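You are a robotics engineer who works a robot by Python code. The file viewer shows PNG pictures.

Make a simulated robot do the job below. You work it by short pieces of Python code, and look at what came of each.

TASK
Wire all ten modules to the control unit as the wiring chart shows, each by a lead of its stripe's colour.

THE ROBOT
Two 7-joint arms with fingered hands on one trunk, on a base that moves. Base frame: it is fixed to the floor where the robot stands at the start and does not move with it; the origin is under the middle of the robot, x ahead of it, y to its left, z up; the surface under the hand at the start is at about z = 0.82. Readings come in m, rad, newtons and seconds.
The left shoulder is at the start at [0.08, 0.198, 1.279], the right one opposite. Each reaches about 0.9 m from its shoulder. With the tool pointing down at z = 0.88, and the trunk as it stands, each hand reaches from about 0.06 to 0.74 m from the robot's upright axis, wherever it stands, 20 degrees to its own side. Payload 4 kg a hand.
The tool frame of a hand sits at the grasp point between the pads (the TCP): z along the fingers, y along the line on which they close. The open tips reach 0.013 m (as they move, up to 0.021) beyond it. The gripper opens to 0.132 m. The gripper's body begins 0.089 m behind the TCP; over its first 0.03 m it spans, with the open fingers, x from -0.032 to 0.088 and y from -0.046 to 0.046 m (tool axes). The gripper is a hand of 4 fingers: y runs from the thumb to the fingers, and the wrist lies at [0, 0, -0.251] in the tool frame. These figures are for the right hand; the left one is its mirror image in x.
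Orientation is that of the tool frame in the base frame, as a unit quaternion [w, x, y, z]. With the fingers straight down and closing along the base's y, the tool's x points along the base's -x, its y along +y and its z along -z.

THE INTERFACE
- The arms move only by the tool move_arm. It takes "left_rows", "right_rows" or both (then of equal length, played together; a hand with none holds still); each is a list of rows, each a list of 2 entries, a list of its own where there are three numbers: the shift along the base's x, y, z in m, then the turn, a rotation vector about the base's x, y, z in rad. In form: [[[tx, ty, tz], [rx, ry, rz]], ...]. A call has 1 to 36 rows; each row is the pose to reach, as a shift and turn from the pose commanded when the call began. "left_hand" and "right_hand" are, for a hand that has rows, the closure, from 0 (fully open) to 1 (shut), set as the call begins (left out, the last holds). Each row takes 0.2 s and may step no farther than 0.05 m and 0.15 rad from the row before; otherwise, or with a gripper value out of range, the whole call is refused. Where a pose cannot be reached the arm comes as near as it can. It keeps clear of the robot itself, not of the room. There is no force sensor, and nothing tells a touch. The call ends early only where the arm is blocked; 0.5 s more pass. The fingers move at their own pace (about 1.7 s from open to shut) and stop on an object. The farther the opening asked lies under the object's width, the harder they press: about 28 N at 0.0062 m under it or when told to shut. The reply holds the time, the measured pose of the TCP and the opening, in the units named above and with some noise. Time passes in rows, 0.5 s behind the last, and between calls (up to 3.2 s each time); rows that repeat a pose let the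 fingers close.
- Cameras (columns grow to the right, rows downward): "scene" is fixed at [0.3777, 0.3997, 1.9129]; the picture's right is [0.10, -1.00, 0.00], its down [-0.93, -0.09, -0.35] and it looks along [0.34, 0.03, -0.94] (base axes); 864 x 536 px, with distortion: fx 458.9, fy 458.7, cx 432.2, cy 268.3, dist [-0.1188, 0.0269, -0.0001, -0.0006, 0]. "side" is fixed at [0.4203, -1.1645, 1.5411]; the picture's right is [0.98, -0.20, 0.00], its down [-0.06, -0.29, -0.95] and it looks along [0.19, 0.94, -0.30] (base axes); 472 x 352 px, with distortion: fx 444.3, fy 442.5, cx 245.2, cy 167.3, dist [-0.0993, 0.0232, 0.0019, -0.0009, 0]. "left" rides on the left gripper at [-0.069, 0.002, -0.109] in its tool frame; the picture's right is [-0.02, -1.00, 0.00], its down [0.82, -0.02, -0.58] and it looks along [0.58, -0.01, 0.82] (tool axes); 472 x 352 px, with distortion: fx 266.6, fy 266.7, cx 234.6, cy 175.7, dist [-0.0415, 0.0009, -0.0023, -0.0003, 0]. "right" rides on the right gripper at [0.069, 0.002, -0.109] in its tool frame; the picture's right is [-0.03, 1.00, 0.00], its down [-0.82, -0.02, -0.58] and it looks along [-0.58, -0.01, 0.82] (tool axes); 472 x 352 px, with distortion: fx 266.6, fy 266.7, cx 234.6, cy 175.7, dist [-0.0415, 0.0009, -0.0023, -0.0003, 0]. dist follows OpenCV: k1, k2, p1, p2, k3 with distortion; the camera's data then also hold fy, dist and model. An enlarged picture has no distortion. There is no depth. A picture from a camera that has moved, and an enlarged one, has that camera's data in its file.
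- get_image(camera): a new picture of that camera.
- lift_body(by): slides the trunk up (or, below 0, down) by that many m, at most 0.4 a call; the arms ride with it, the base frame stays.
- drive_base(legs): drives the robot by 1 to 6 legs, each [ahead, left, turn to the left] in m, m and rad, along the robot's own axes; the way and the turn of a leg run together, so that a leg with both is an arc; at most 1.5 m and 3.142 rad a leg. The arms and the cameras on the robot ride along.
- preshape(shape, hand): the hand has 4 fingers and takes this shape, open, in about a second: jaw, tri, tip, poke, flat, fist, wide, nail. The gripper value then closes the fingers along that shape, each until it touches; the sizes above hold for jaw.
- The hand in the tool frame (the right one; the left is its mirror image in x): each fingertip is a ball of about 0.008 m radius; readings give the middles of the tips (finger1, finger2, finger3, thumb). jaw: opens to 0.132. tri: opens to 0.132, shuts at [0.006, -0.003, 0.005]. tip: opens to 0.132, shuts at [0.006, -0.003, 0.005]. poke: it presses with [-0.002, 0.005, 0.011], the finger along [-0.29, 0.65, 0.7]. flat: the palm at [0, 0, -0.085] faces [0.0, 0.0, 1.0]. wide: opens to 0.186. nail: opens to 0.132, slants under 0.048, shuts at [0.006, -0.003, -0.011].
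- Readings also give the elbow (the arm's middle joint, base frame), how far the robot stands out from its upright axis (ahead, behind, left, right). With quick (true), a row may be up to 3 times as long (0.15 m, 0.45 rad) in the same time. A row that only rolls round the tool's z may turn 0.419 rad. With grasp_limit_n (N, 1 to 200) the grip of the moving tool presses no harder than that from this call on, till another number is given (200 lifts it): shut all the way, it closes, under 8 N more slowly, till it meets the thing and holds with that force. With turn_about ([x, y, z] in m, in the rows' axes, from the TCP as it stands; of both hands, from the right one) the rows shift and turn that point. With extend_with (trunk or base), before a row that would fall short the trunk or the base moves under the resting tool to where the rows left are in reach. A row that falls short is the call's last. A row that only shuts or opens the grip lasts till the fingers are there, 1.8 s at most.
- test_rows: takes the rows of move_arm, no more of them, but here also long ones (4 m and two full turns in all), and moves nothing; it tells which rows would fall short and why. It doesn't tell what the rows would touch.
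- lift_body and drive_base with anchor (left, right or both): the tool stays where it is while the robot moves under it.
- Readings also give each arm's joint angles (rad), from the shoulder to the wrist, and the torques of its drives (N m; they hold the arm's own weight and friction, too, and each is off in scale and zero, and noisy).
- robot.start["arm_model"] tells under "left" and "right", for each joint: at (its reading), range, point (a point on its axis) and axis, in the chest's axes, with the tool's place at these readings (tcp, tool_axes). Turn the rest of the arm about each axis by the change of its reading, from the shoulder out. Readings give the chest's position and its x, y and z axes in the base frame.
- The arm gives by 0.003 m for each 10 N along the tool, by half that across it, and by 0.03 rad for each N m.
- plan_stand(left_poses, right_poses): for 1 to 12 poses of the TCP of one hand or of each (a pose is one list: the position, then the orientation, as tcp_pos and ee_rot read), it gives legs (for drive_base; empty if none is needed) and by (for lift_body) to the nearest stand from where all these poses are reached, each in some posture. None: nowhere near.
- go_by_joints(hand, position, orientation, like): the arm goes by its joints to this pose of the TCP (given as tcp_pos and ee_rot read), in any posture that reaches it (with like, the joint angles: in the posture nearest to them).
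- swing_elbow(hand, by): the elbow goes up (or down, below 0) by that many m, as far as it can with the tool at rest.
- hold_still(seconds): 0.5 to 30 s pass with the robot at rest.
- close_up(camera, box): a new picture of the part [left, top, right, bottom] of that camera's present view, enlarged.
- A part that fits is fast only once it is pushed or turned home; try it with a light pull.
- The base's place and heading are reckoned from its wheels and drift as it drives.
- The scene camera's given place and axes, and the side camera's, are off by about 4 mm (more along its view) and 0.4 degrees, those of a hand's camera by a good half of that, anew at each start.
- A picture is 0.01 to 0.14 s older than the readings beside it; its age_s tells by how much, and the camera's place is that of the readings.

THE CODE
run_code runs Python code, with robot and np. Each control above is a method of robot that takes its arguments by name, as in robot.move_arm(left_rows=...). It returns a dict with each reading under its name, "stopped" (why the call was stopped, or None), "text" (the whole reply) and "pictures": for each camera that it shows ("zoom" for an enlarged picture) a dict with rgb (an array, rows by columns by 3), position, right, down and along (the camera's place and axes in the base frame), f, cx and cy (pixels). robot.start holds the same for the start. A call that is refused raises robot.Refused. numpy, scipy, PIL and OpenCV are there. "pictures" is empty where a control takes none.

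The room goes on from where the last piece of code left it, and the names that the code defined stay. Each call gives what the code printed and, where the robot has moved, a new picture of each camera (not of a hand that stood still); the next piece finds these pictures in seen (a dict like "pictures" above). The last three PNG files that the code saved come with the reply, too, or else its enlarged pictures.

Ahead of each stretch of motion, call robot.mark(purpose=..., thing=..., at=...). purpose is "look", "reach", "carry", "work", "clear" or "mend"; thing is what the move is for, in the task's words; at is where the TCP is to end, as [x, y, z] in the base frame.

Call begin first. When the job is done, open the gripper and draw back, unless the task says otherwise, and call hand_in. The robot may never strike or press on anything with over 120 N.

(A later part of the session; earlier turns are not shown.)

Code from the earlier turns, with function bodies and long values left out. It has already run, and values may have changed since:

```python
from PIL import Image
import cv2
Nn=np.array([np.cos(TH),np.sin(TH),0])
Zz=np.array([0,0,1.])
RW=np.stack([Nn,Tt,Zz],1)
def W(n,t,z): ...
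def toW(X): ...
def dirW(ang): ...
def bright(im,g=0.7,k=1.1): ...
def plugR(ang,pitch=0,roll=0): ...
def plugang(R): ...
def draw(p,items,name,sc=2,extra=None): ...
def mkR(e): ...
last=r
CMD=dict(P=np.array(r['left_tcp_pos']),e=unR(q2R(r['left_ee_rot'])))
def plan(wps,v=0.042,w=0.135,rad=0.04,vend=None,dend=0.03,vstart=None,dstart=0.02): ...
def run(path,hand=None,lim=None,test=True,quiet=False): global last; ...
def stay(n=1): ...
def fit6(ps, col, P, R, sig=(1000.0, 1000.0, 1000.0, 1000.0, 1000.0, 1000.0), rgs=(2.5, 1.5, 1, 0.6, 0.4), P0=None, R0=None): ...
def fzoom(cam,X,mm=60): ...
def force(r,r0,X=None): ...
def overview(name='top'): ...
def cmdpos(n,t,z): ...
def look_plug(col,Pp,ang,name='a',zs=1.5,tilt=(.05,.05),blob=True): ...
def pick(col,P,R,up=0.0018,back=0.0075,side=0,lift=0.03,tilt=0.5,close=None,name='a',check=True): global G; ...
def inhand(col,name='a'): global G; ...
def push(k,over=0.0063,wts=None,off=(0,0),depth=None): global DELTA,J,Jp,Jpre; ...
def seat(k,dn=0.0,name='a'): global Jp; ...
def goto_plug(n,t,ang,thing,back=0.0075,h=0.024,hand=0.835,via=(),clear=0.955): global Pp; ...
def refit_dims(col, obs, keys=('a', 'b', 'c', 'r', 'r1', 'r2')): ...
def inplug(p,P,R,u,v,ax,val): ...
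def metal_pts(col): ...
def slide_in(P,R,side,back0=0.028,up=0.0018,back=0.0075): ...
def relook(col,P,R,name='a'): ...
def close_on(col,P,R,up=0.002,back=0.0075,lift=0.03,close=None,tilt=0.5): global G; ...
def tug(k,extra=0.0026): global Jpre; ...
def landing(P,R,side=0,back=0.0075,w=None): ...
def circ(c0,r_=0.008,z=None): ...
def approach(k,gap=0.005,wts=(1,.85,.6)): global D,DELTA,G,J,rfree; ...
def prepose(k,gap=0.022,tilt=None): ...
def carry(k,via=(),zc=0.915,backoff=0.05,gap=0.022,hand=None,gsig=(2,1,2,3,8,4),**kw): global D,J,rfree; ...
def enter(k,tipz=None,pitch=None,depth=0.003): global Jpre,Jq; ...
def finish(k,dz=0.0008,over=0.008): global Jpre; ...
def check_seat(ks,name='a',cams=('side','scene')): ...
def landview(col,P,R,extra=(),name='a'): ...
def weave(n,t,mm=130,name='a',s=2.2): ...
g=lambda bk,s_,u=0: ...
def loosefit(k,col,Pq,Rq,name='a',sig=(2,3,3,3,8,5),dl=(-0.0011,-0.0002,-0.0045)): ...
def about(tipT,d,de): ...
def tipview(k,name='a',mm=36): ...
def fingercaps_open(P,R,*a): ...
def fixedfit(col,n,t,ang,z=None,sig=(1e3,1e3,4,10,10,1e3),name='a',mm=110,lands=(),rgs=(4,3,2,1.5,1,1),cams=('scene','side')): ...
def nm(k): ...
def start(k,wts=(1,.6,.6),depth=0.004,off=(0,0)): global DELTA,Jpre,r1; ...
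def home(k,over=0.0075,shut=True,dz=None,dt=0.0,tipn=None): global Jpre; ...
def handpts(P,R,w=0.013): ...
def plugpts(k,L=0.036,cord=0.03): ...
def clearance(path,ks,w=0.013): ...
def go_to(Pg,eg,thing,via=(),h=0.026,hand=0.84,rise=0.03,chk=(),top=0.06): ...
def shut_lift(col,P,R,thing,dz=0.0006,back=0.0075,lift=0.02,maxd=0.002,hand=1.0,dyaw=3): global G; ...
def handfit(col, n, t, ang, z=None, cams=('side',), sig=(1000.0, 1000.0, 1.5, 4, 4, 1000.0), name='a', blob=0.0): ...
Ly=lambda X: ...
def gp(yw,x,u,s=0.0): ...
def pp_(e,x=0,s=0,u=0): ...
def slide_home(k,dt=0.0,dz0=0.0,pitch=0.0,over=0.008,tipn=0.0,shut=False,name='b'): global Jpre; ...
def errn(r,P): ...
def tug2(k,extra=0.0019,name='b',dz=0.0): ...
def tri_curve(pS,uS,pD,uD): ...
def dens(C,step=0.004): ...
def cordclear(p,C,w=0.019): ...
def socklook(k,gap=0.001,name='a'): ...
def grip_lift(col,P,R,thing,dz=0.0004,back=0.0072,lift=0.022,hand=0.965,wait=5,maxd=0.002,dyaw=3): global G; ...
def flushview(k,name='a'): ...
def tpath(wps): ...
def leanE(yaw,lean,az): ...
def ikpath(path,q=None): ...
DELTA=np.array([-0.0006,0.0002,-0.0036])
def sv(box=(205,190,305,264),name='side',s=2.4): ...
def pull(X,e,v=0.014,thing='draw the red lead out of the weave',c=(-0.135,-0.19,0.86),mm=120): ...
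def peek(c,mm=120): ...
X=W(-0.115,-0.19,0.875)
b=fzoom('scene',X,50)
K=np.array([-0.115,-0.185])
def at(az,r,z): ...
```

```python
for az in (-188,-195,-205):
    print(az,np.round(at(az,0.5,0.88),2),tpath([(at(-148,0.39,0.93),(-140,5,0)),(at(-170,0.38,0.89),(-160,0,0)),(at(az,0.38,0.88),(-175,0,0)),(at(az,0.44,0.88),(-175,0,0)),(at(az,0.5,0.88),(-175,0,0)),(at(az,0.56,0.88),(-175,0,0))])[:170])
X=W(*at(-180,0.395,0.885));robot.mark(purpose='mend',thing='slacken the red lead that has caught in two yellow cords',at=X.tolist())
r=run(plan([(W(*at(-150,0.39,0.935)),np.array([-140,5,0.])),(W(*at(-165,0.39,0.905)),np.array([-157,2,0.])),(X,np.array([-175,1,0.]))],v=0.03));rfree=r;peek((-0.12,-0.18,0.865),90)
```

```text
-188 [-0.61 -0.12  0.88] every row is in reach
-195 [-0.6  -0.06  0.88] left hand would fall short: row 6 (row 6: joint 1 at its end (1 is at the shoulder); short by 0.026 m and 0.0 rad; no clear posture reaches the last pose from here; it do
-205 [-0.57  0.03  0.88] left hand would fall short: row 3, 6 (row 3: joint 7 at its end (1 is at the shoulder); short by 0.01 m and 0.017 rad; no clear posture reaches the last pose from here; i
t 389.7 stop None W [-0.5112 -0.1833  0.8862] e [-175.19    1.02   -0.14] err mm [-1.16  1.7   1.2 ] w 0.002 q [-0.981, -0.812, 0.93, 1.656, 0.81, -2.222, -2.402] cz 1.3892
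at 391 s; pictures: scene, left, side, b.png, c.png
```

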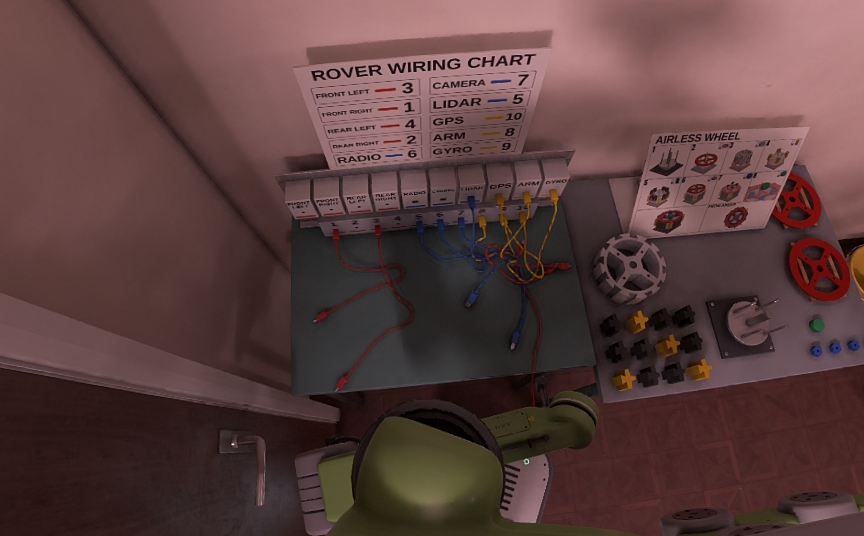

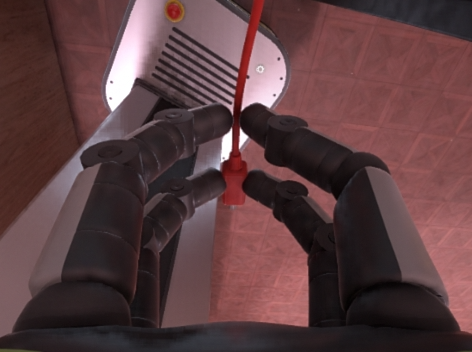

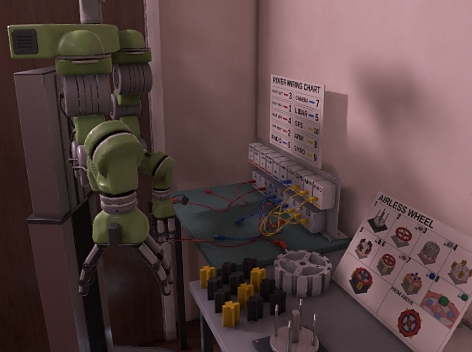

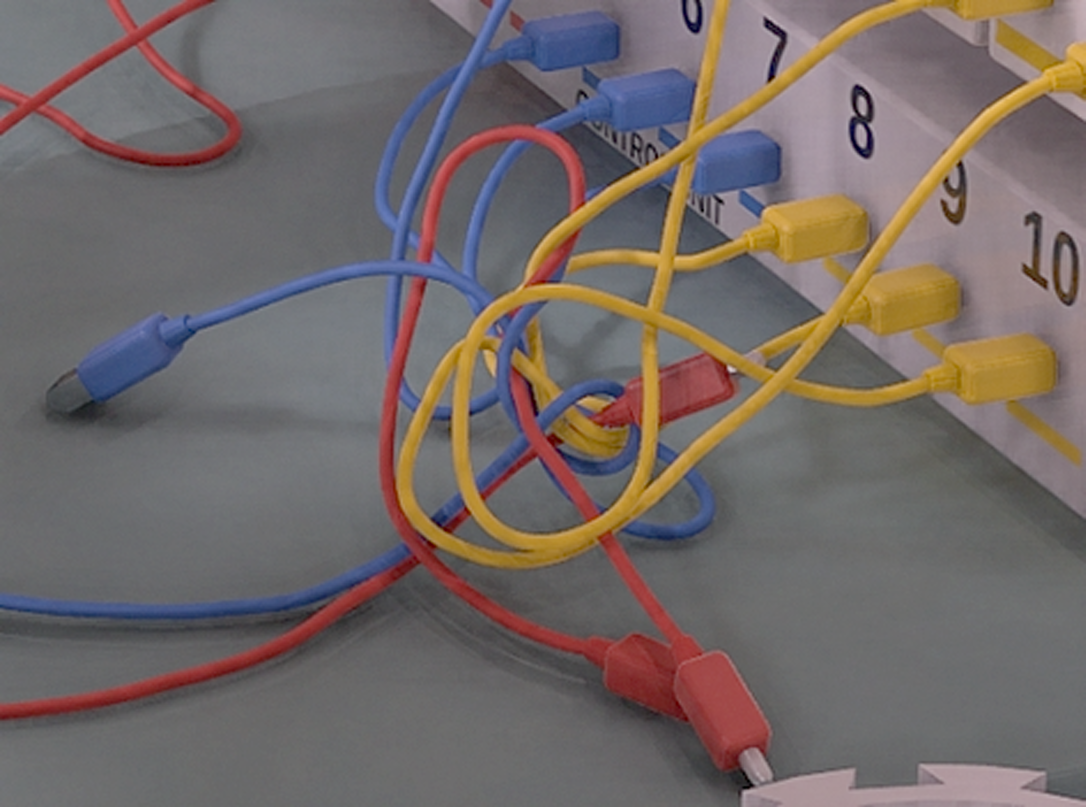

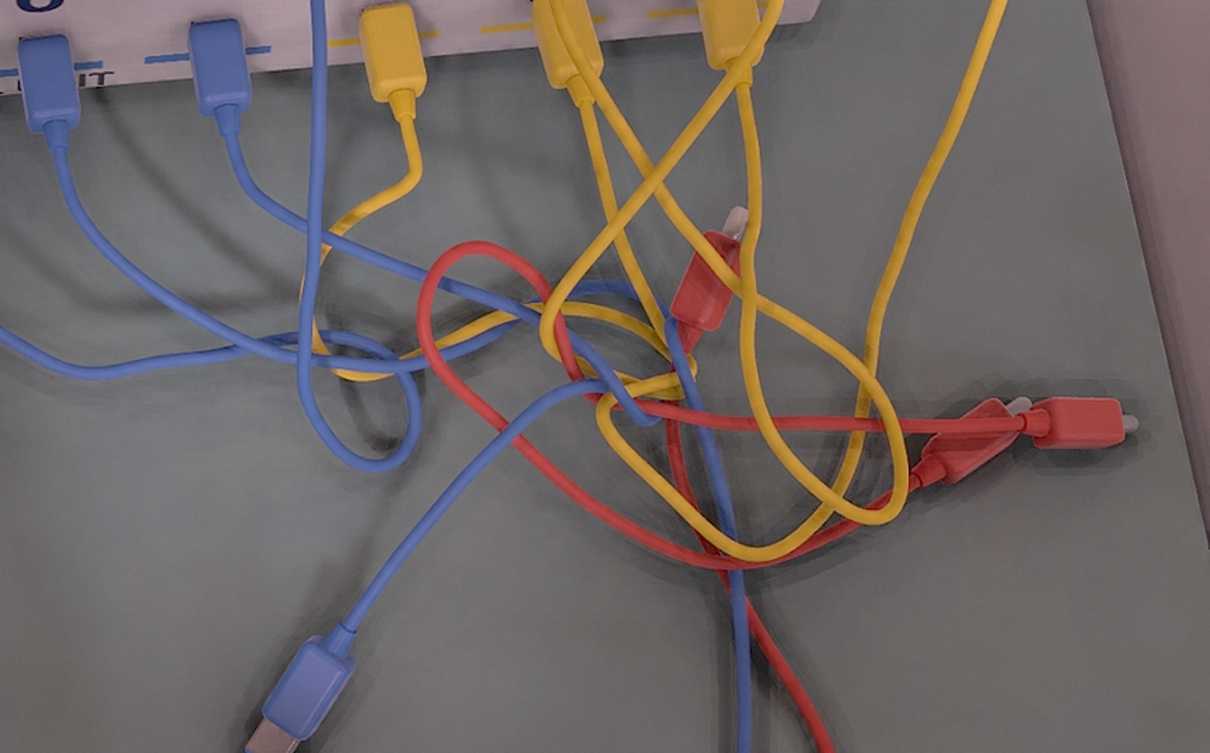

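```python
inhand('r');check_seat([9],'b');print(toW(np.array(last['left_elbow'])),last['time'])
```

```text
G [23.14 -0.23 10.73] ypr [ 0.3  -0.57  3.3 ] {'med': 0.84, 'n': 39, 'sd': [0.47, 0.09, 0.75, 1.21, 2.28, 0.26]} [[-0.0174, 0.0084, 0.0056], [0.0178, 0.0119, 0.0057], [0.0187, -0.0118, 0.0058], [-0.0187, -0.0089, 0.0056]]
9 front gap mm 1.0 t,z [-1.7  0.3] [ 5.6 -0.7 -0.4] 0.27 148 0.13
[-0.548   0.1185  1.112 ] 389.7
at 395 s; pictures: a.png, b.png
```

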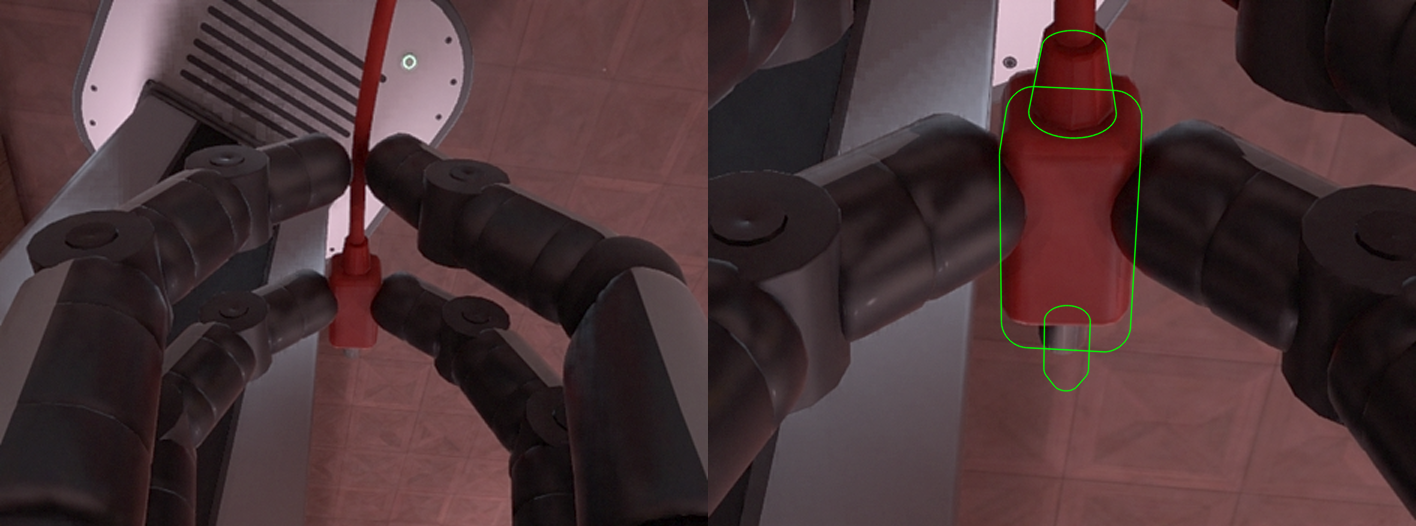

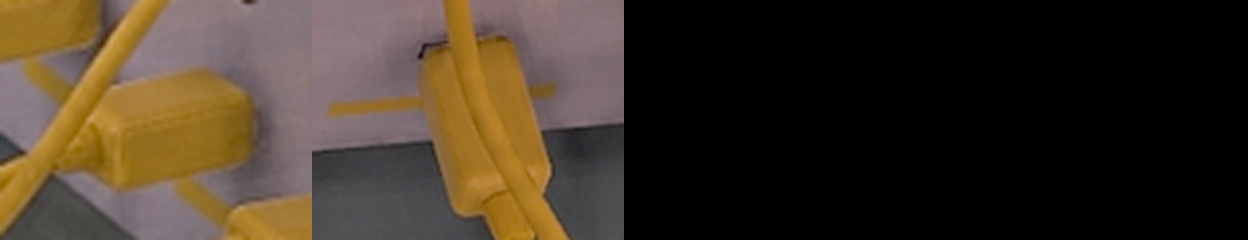

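```python
X=W(*at(-187,0.428,0.872));robot.mark(purpose='work',thing='draw the red lead out of the weave',at=X.tolist())
r=run(plan([(W(*at(-186,0.402,0.876)),np.array([-178,0,0.])),(X,np.array([-180,0,0.]))],v=0.014,vend=0.006,dend=0.015),hand=1.0);print(force(r,rfree));peek((-0.12,-0.18,0.865),90)
```

```text
t 397.4 stop None W [-0.5398 -0.1328  0.8723] e [-179.81   -0.14   -0.22] err mm [-0.03  0.03  0.3 ] w 0.0 q [-1.129, -0.962, 0.852, 1.805, 0.712, -2.098, -2.414] cz 1.389
(array([-3. , -0. , -1.4]), 4.1)
at 398 s; pictures: scene, left, side, b.png, c.png
```

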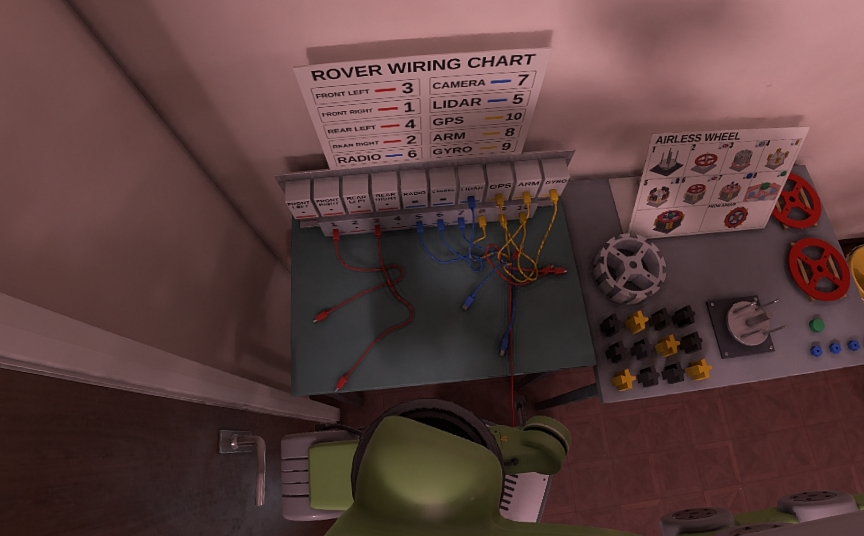

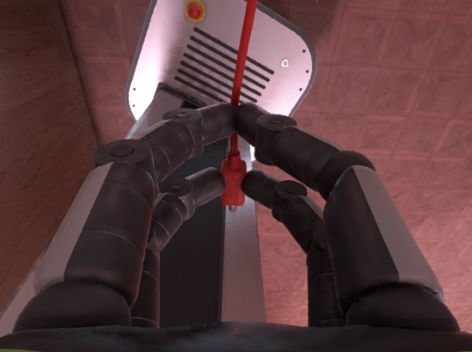

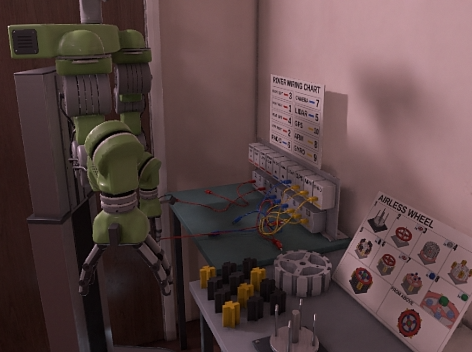

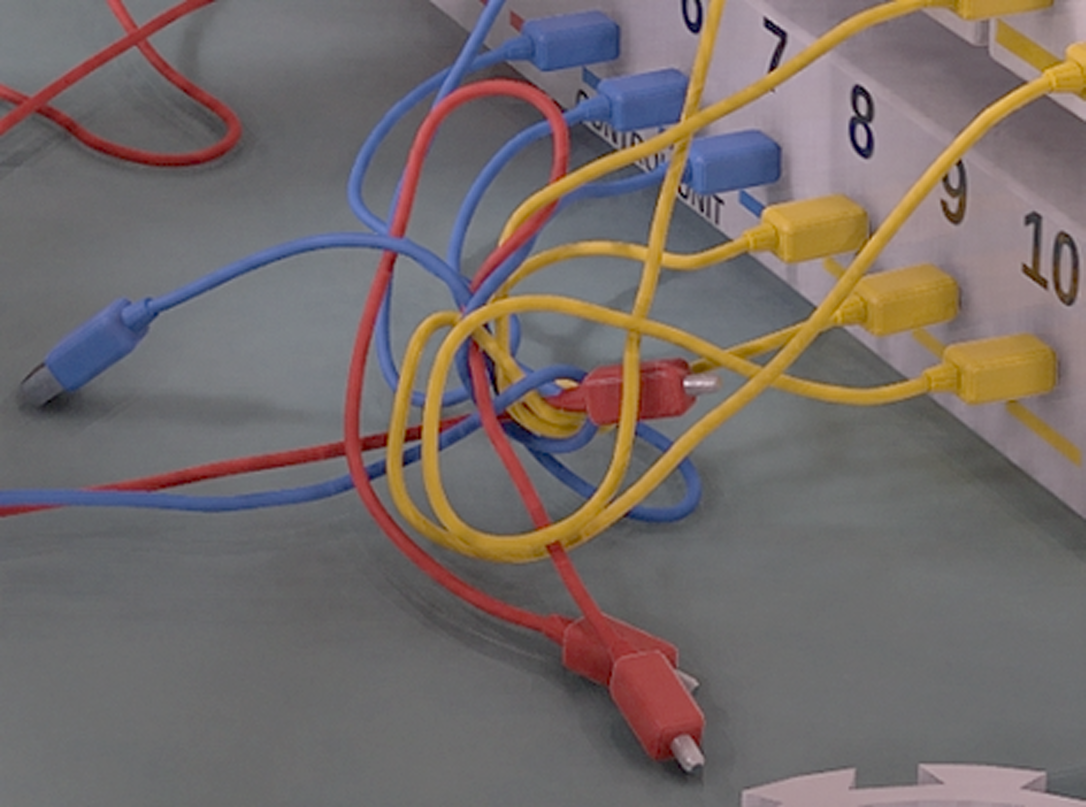

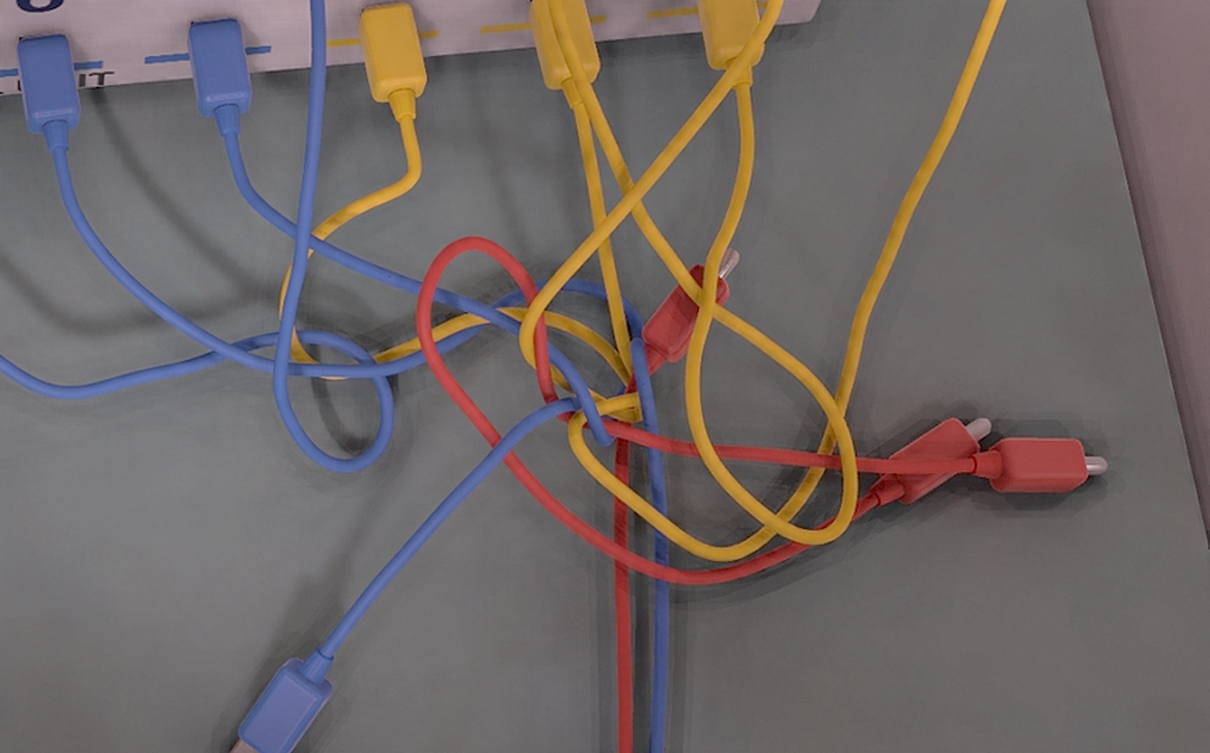

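```python
Pd=W(-0.305,-0.285,0.8545);ed=np.array([-85,0,0.])
robot.mark(purpose='mend',thing='lay the caught red lead down to open the knot first',at=Pd.tolist())
path=plan([(W(-0.49,-0.16,0.88),np.array([-172,0,0.])),(W(-0.42,-0.26,0.895),np.array([-135,0,0.])),(W(-0.33,-0.287,0.885),np.array([-95,0,0.])),(Pd+0.012*Zz,ed),(Pd+0.001*Zz,ed)],v=0.034,vend=0.007,dend=0.012,rad=0.04)
print(len(path));r=run(path);peek((-0.2,-0.2,0.85),260)
```

```text
18
t 402.3 stop None W [-0.3064 -0.2843  0.8572] e [-85.19   0.23  -0.11] err mm [-1.38  0.67  1.7 ] w 0.0 q [-0.513, -0.202, 0.908, 0.948, 0.679, -2.023, -1.419] cz 1.3885
at 403 s; pictures: scene, left, side, b.png, c.png
```

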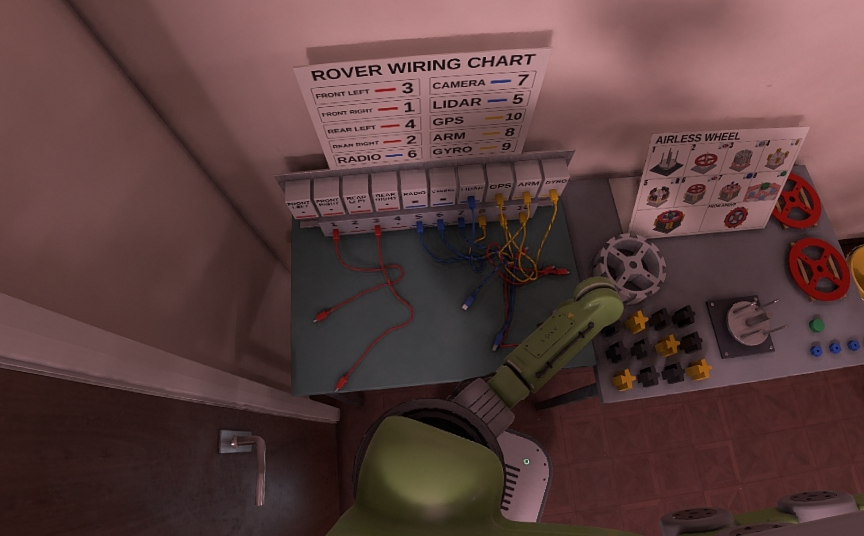

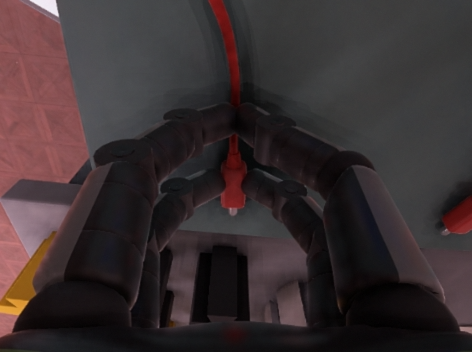

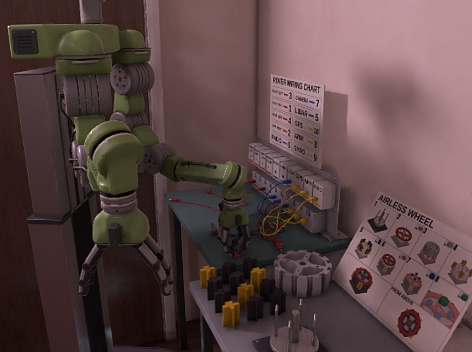

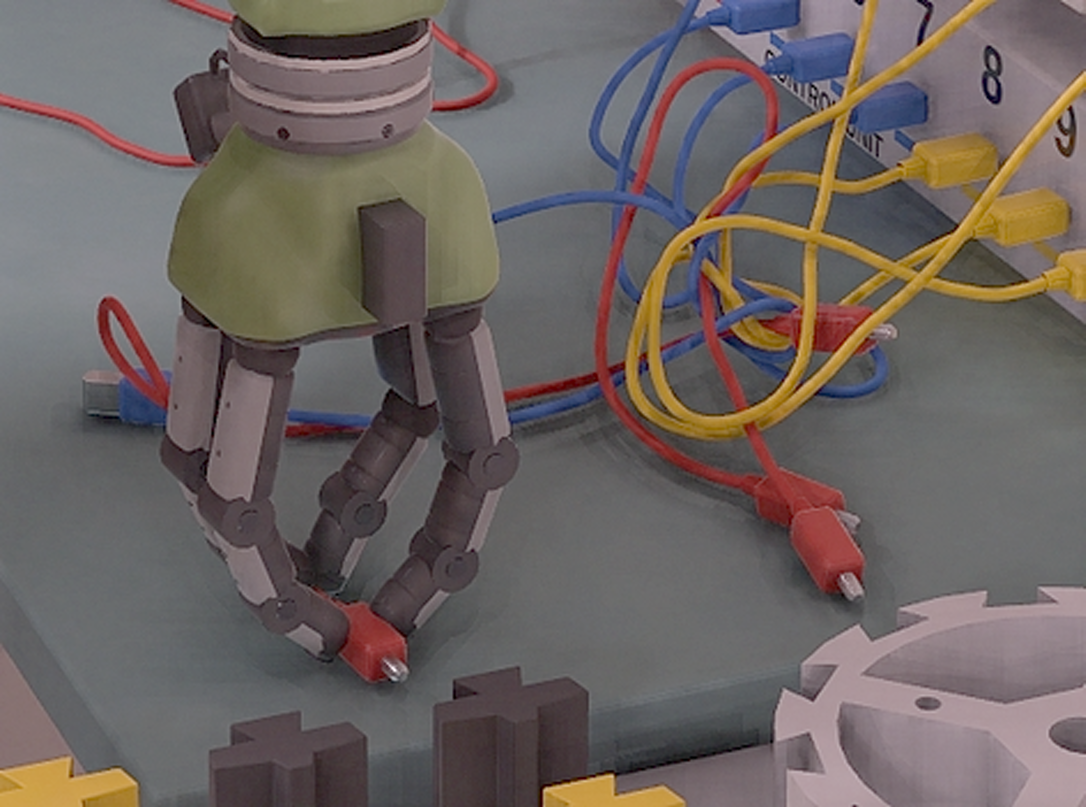

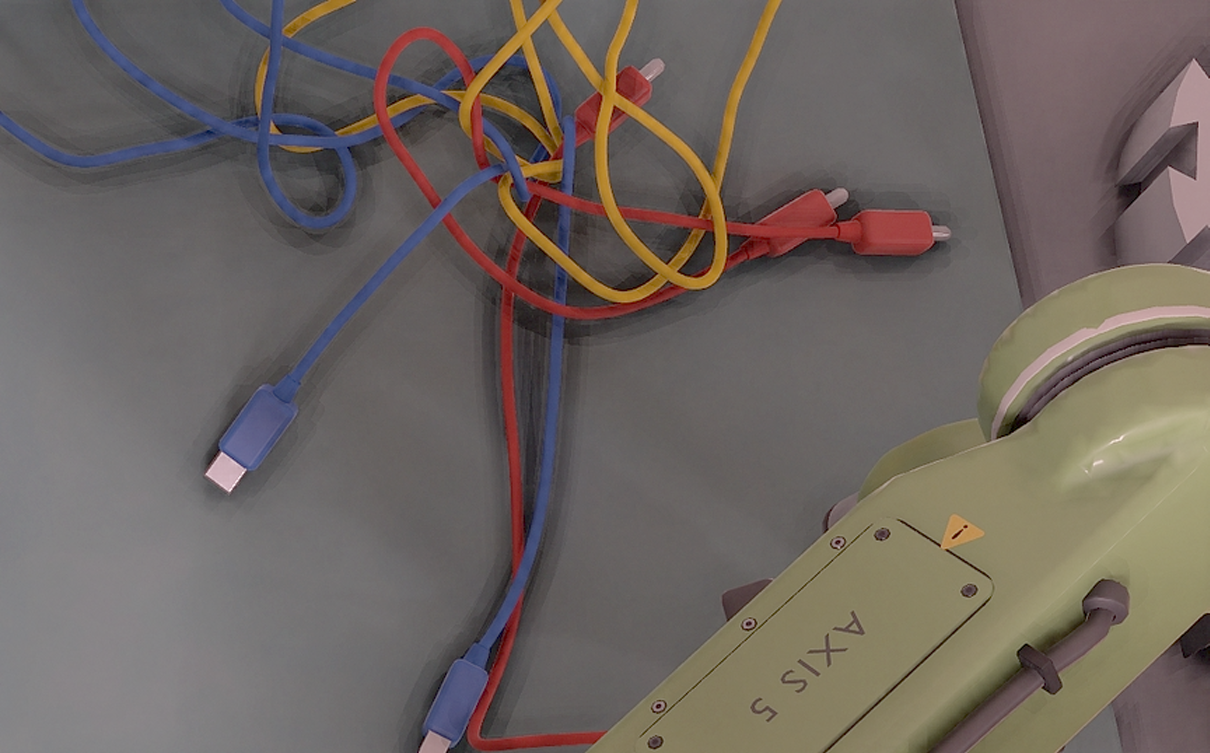

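```python
P3a,R3a=fixedfit('r',-0.147,-0.293,-97,z=0.85,sig=(1e3,1e3,8,20,30,1e3),name='a',mm=100)
P3b,R3b=fixedfit('r',-0.14,-0.262,-60,z=0.844,sig=(1e3,1e3,3,20,10,1e3),name='b',mm=100,lands=[(0.007,0)])
```

```text
[-0.1475 -0.2937  0.8424] [-95.9 -17.4  25.7] {'med': 1.29, 'n': 96, 'sd': [0.27, 0.35, 0.52, 1.84, 4.86, 1.07]}
[-0.1384 -0.2628  0.8343] [-64.    0.5   3.6] {'med': 0.65, 'n': 80, 'sd': [0.26, 0.37, 0.27, 3.74, 1.38, 1.41]}
at 410 s; pictures: a.png, b.png
```

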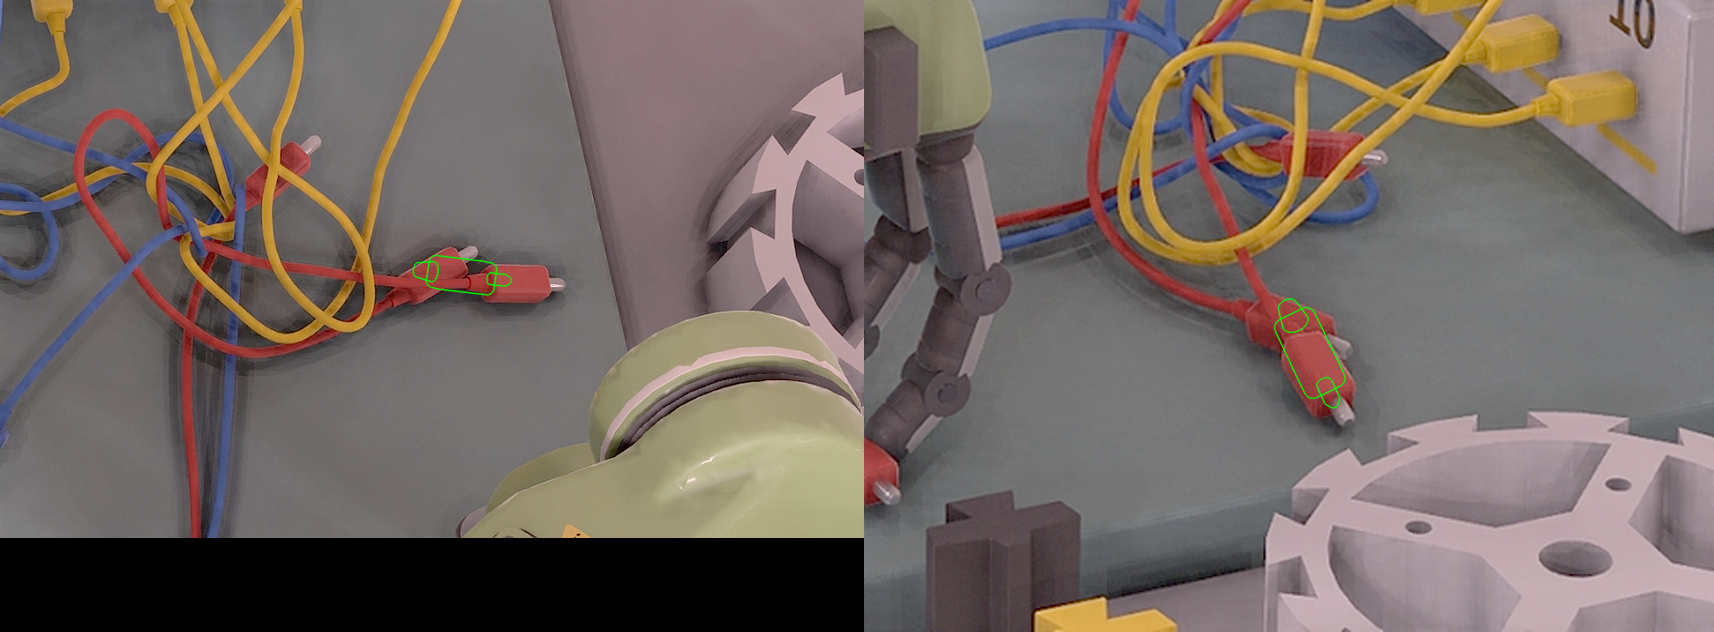

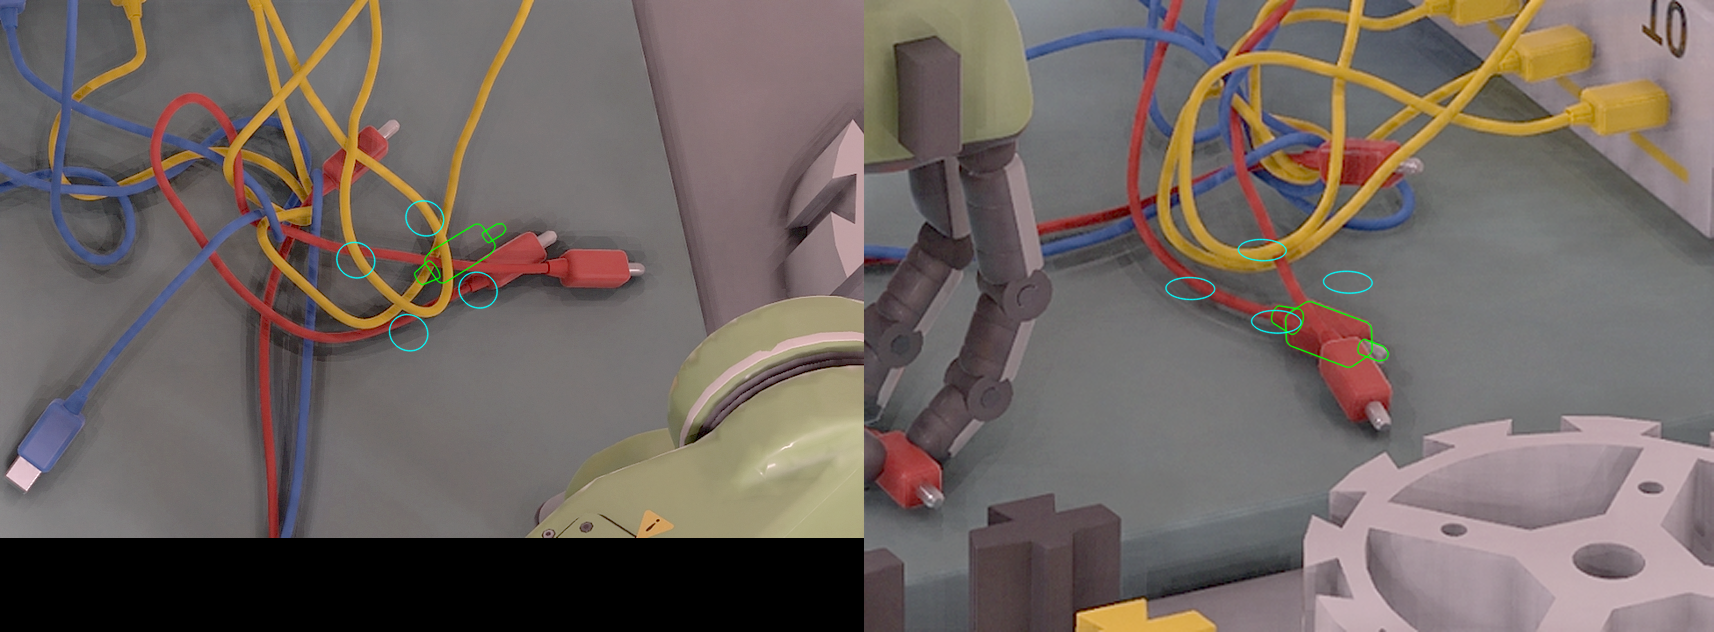

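```python
def pairview(items,X,mm=90,name='a',extra=()):
    ims=[]
    for c in ('scene','side'):
        p=fzoom(c,X,mm);p['rgb']=bright(p['rgb'],.65);ims.append(draw(p,items,None,1.0 if c=='scene' else 1.8,list(extra)))
    h=max(i.shape[0] for i in ims);Image.fromarray(np.concatenate([np.pad(i,((0,h-i.shape[0]),(0,0),(0,0))) for i in ims],1)).save(name+'.png')
X=W(-0.15,-0.30,0.845);pp=[fzoom(c,X,70) for c in ('scene','side')]
P3a,R3a,inf=fit6(pp,'r',W(-0.153,-0.317,0.849),plugR(-97,-15,0),sig=(4,4,4,10,20,8),rgs=(3,2,1.5,1,1));print(toW(P3a),plugang(R3a).round(1),inf)
P3b,R3b,inf=fit6(pp,'r',W(-0.148,-0.283,0.8435),plugR(-62,0,0),sig=(3,3,1,4,4,6),rgs=(3,2,1.5,1,1));print(toW(P3b),plugang(R3b).round(1),inf)
ims=[]
for p,s in zip(pp,(1.0,1.8)):
    p['rgb']=bright(p['rgb'],.65);ims.append(draw(p,[('r',P3a,R3a),('r',P3b,R3b)],None,s))
h=max(i.shape[0] for i in ims);Image.fromarray(np.concatenate([np.pad(i,((0,h-i.shape[0]),(0,0),(0,0))) for i in ims],1)).save('a.png')
```

```text
[-0.1548 -0.3144  0.8455] [-92.9 -11.4  -2.6] {'med': 0.26, 'n': 146, 'sd': [0.12, 0.13, 0.29, 2.11, 1.59, 0.7]}
[-0.1476 -0.2805  0.8444] [-65.7   0.8   5.3] {'med': 0.27, 'n': 137, 'sd': [0.11, 0.13, 0.19, 1.49, 1.09, 0.5]}
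at 414 s; pictures: a.png
```

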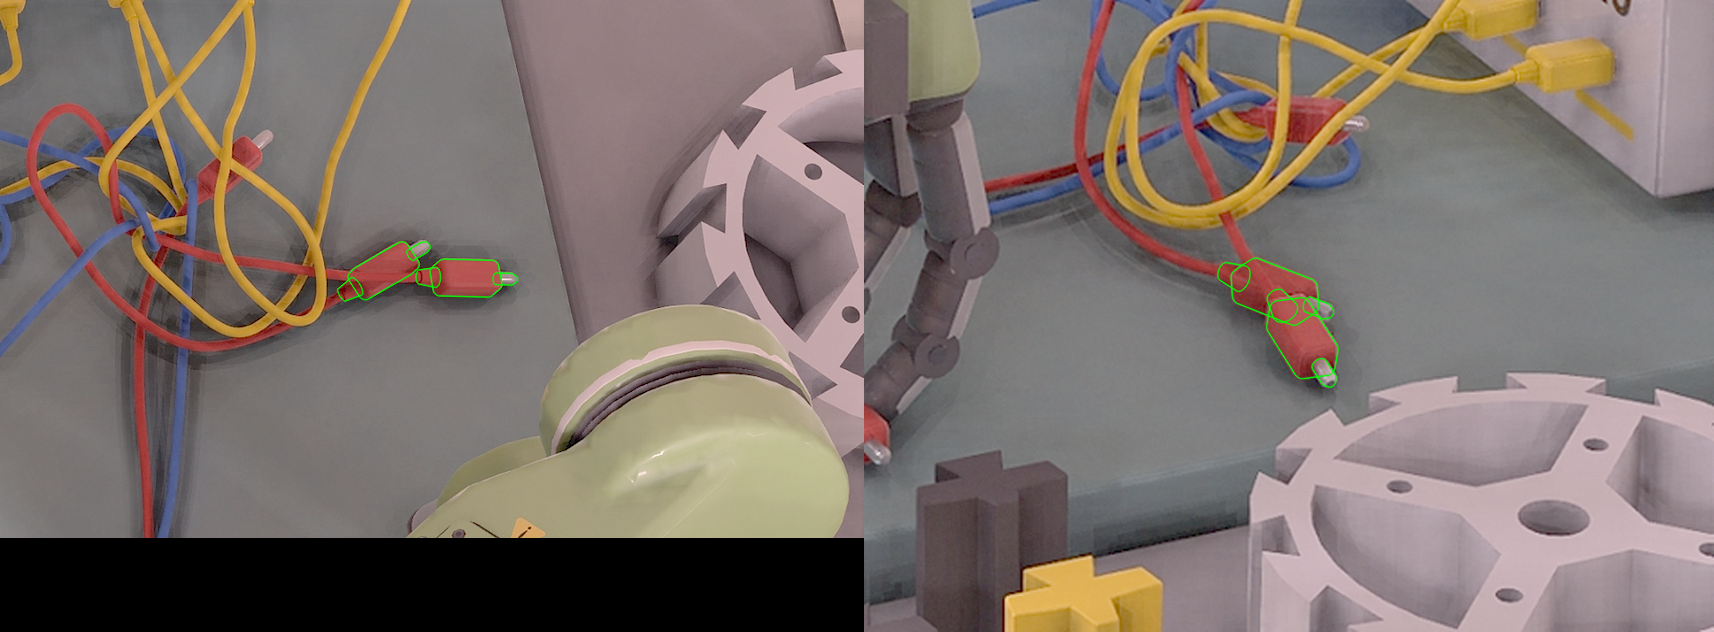

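```python
PINR=np.array([-0.018,0,0.005])
def rpose(P,e,back=0.0,up=0.0):
    e=np.array(e,float);return P+up*Zz-back*dirW(e[0])-mkR(e)@PINR,e
Pc=P3a-RW@DELTA;Pg,eg=rpose(Pc,(-93,0,0),back=-0.001,up=0.0);print(toW(Pg))
e0=CMD['e'].copy()
path=np.r_[stay(2),plan([(CMD['P']+0.022*Zz,e0),(W(-0.27,-0.31,0.905),np.array([-89,0,0.])),(Pg+0.05*Zz-0.02*Nn,eg),(Pg+0.022*Zz,eg)],rad=0.03,vstart=0.012,dstart=0.012,vend=0.014)]
robot.mark(purpose='clear',thing='the red lead laid down',at=(CMD['P']+0.022*Zz).tolist())
robot.mark(purpose='mend',thing='red plug that lies across its twin',at=Pg.tolist())
r=run(path,hand=0.85);Pq,Rq=look_plug('r',Pc,-93,tilt=(3,12),blob=False);peek((-0.2,-0.22,0.85),260)
```

```text
[-0.1552 -0.3335  0.8541]
t 417.2 stop None W [-0.1561 -0.3316  0.875 ] e [-93.1    0.06  -0.25] err mm [-0.96  1.99 -1.14] w 0.0207 q [-0.337, 0.497, 0.489, 0.539, 0.588, -1.847, -1.822] cz 1.389
plug [-0.1531 -0.3123  0.8517] [-92.35 -15.96   0.33] {'med': 0.36, 'n': 134, 'sd': [0.04, 0.14, 0.42, 0.66, 1.03, 0.12]}
at 417 s; pictures: scene, left, side, a.png, b.png, c.png
```

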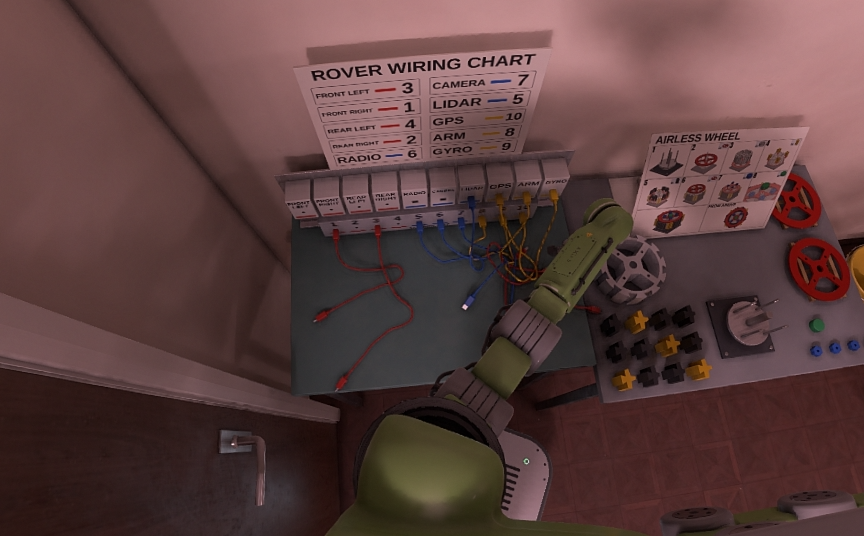

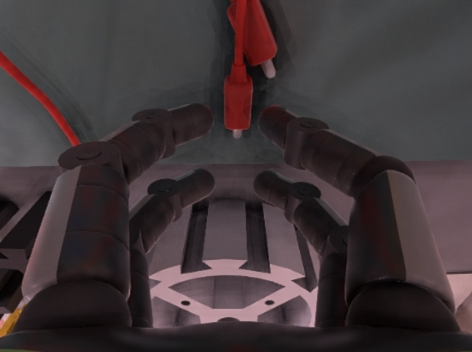

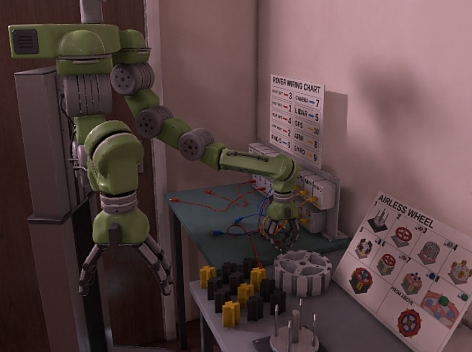

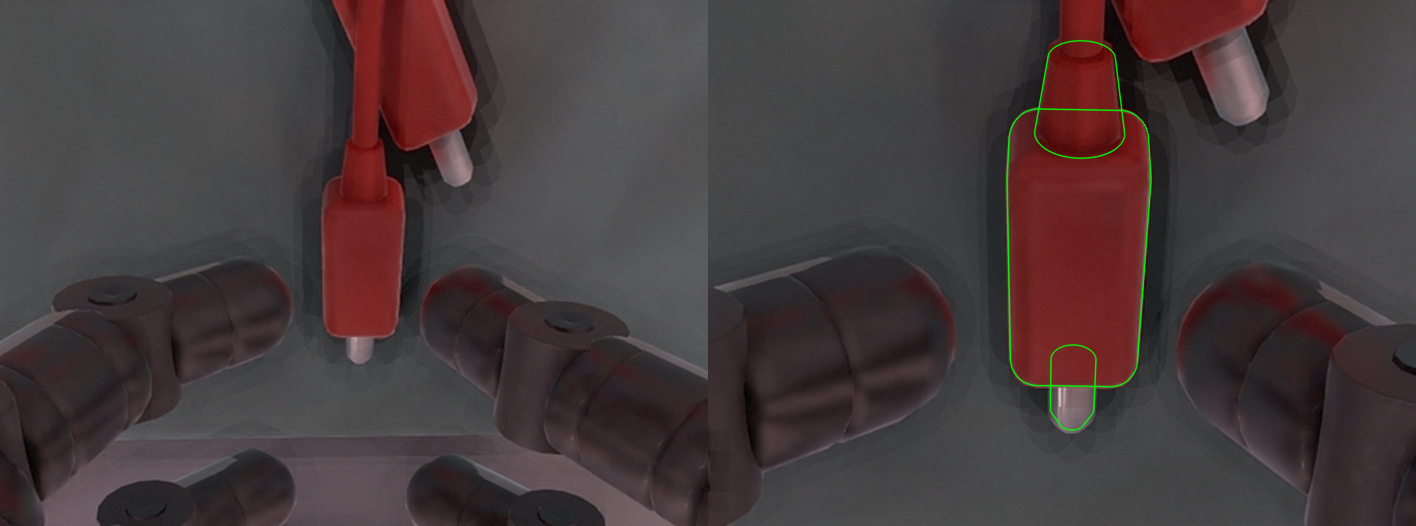

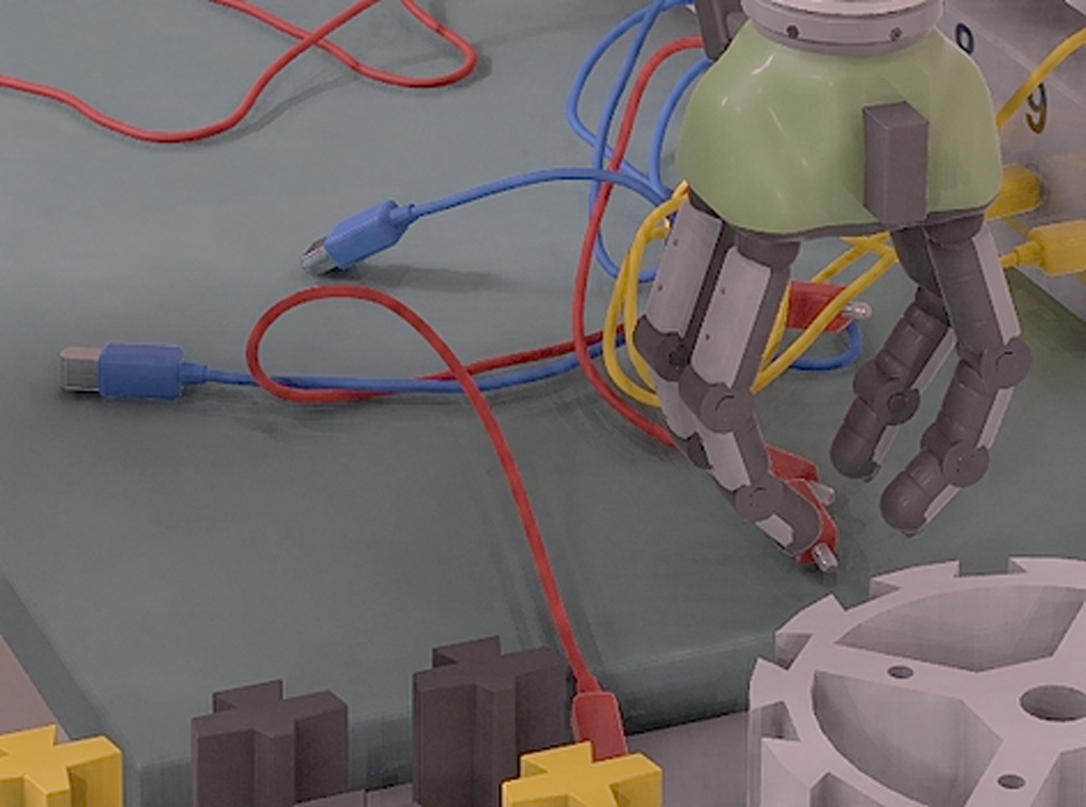

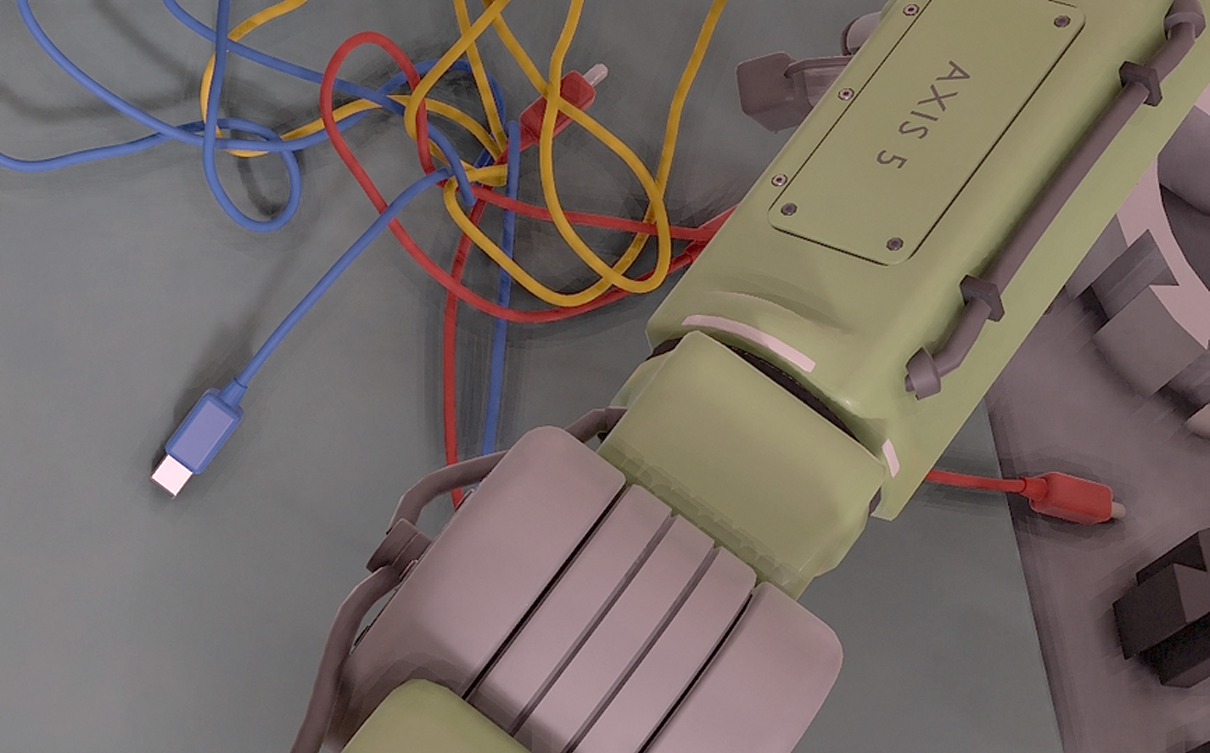

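```python
Pg,eg=rpose(Pq,(-92.5,0,0),back=-0.002,up=-0.001);print(toW(Pg))
robot.mark(purpose='mend',thing='shift the red plug off its twin',at=Pg.tolist())
run(plan([(Pg,eg)],v=0.009,vend=0.005,dend=0.006),quiet=True)
ed=np.array([-76,0,12.]);Pd=cmdpos(-0.096,-0.311,0.8505)-mkR(ed)@PINR
path=np.r_[stay(3),plan([(Pg+0.016*Zz+0.006*Nn,eg+[3,0,2]),(Pd+0.012*Zz-0.012*Nn,ed-[3,0,2]),(Pd,ed)],v=0.016,rad=0.012)]
r=run(path,hand=0.96);print(r['left_fingertips']);peek((-0.14,-0.26,0.86),150)
```

```text
[-0.154  -0.3323  0.8557]
t 421.6 stop None W [-0.0913 -0.327   0.858 ] e [-76.07  -0.08  11.91] err mm [ 0.79  1.96 -0.99] w 0.0103 q [-0.333, 0.67, 0.264, 0.492, 0.279, -1.573, -1.613] cz 1.3889
[[-0.0183, 0.0124, 0.0049], [0.0178, 0.004, 0.0018], [0.0176, -0.0051, 0.0003], [-0.0192, -0.0124, 0.0042]]
at 422 s; pictures: scene, left, side, b.png, c.png
```

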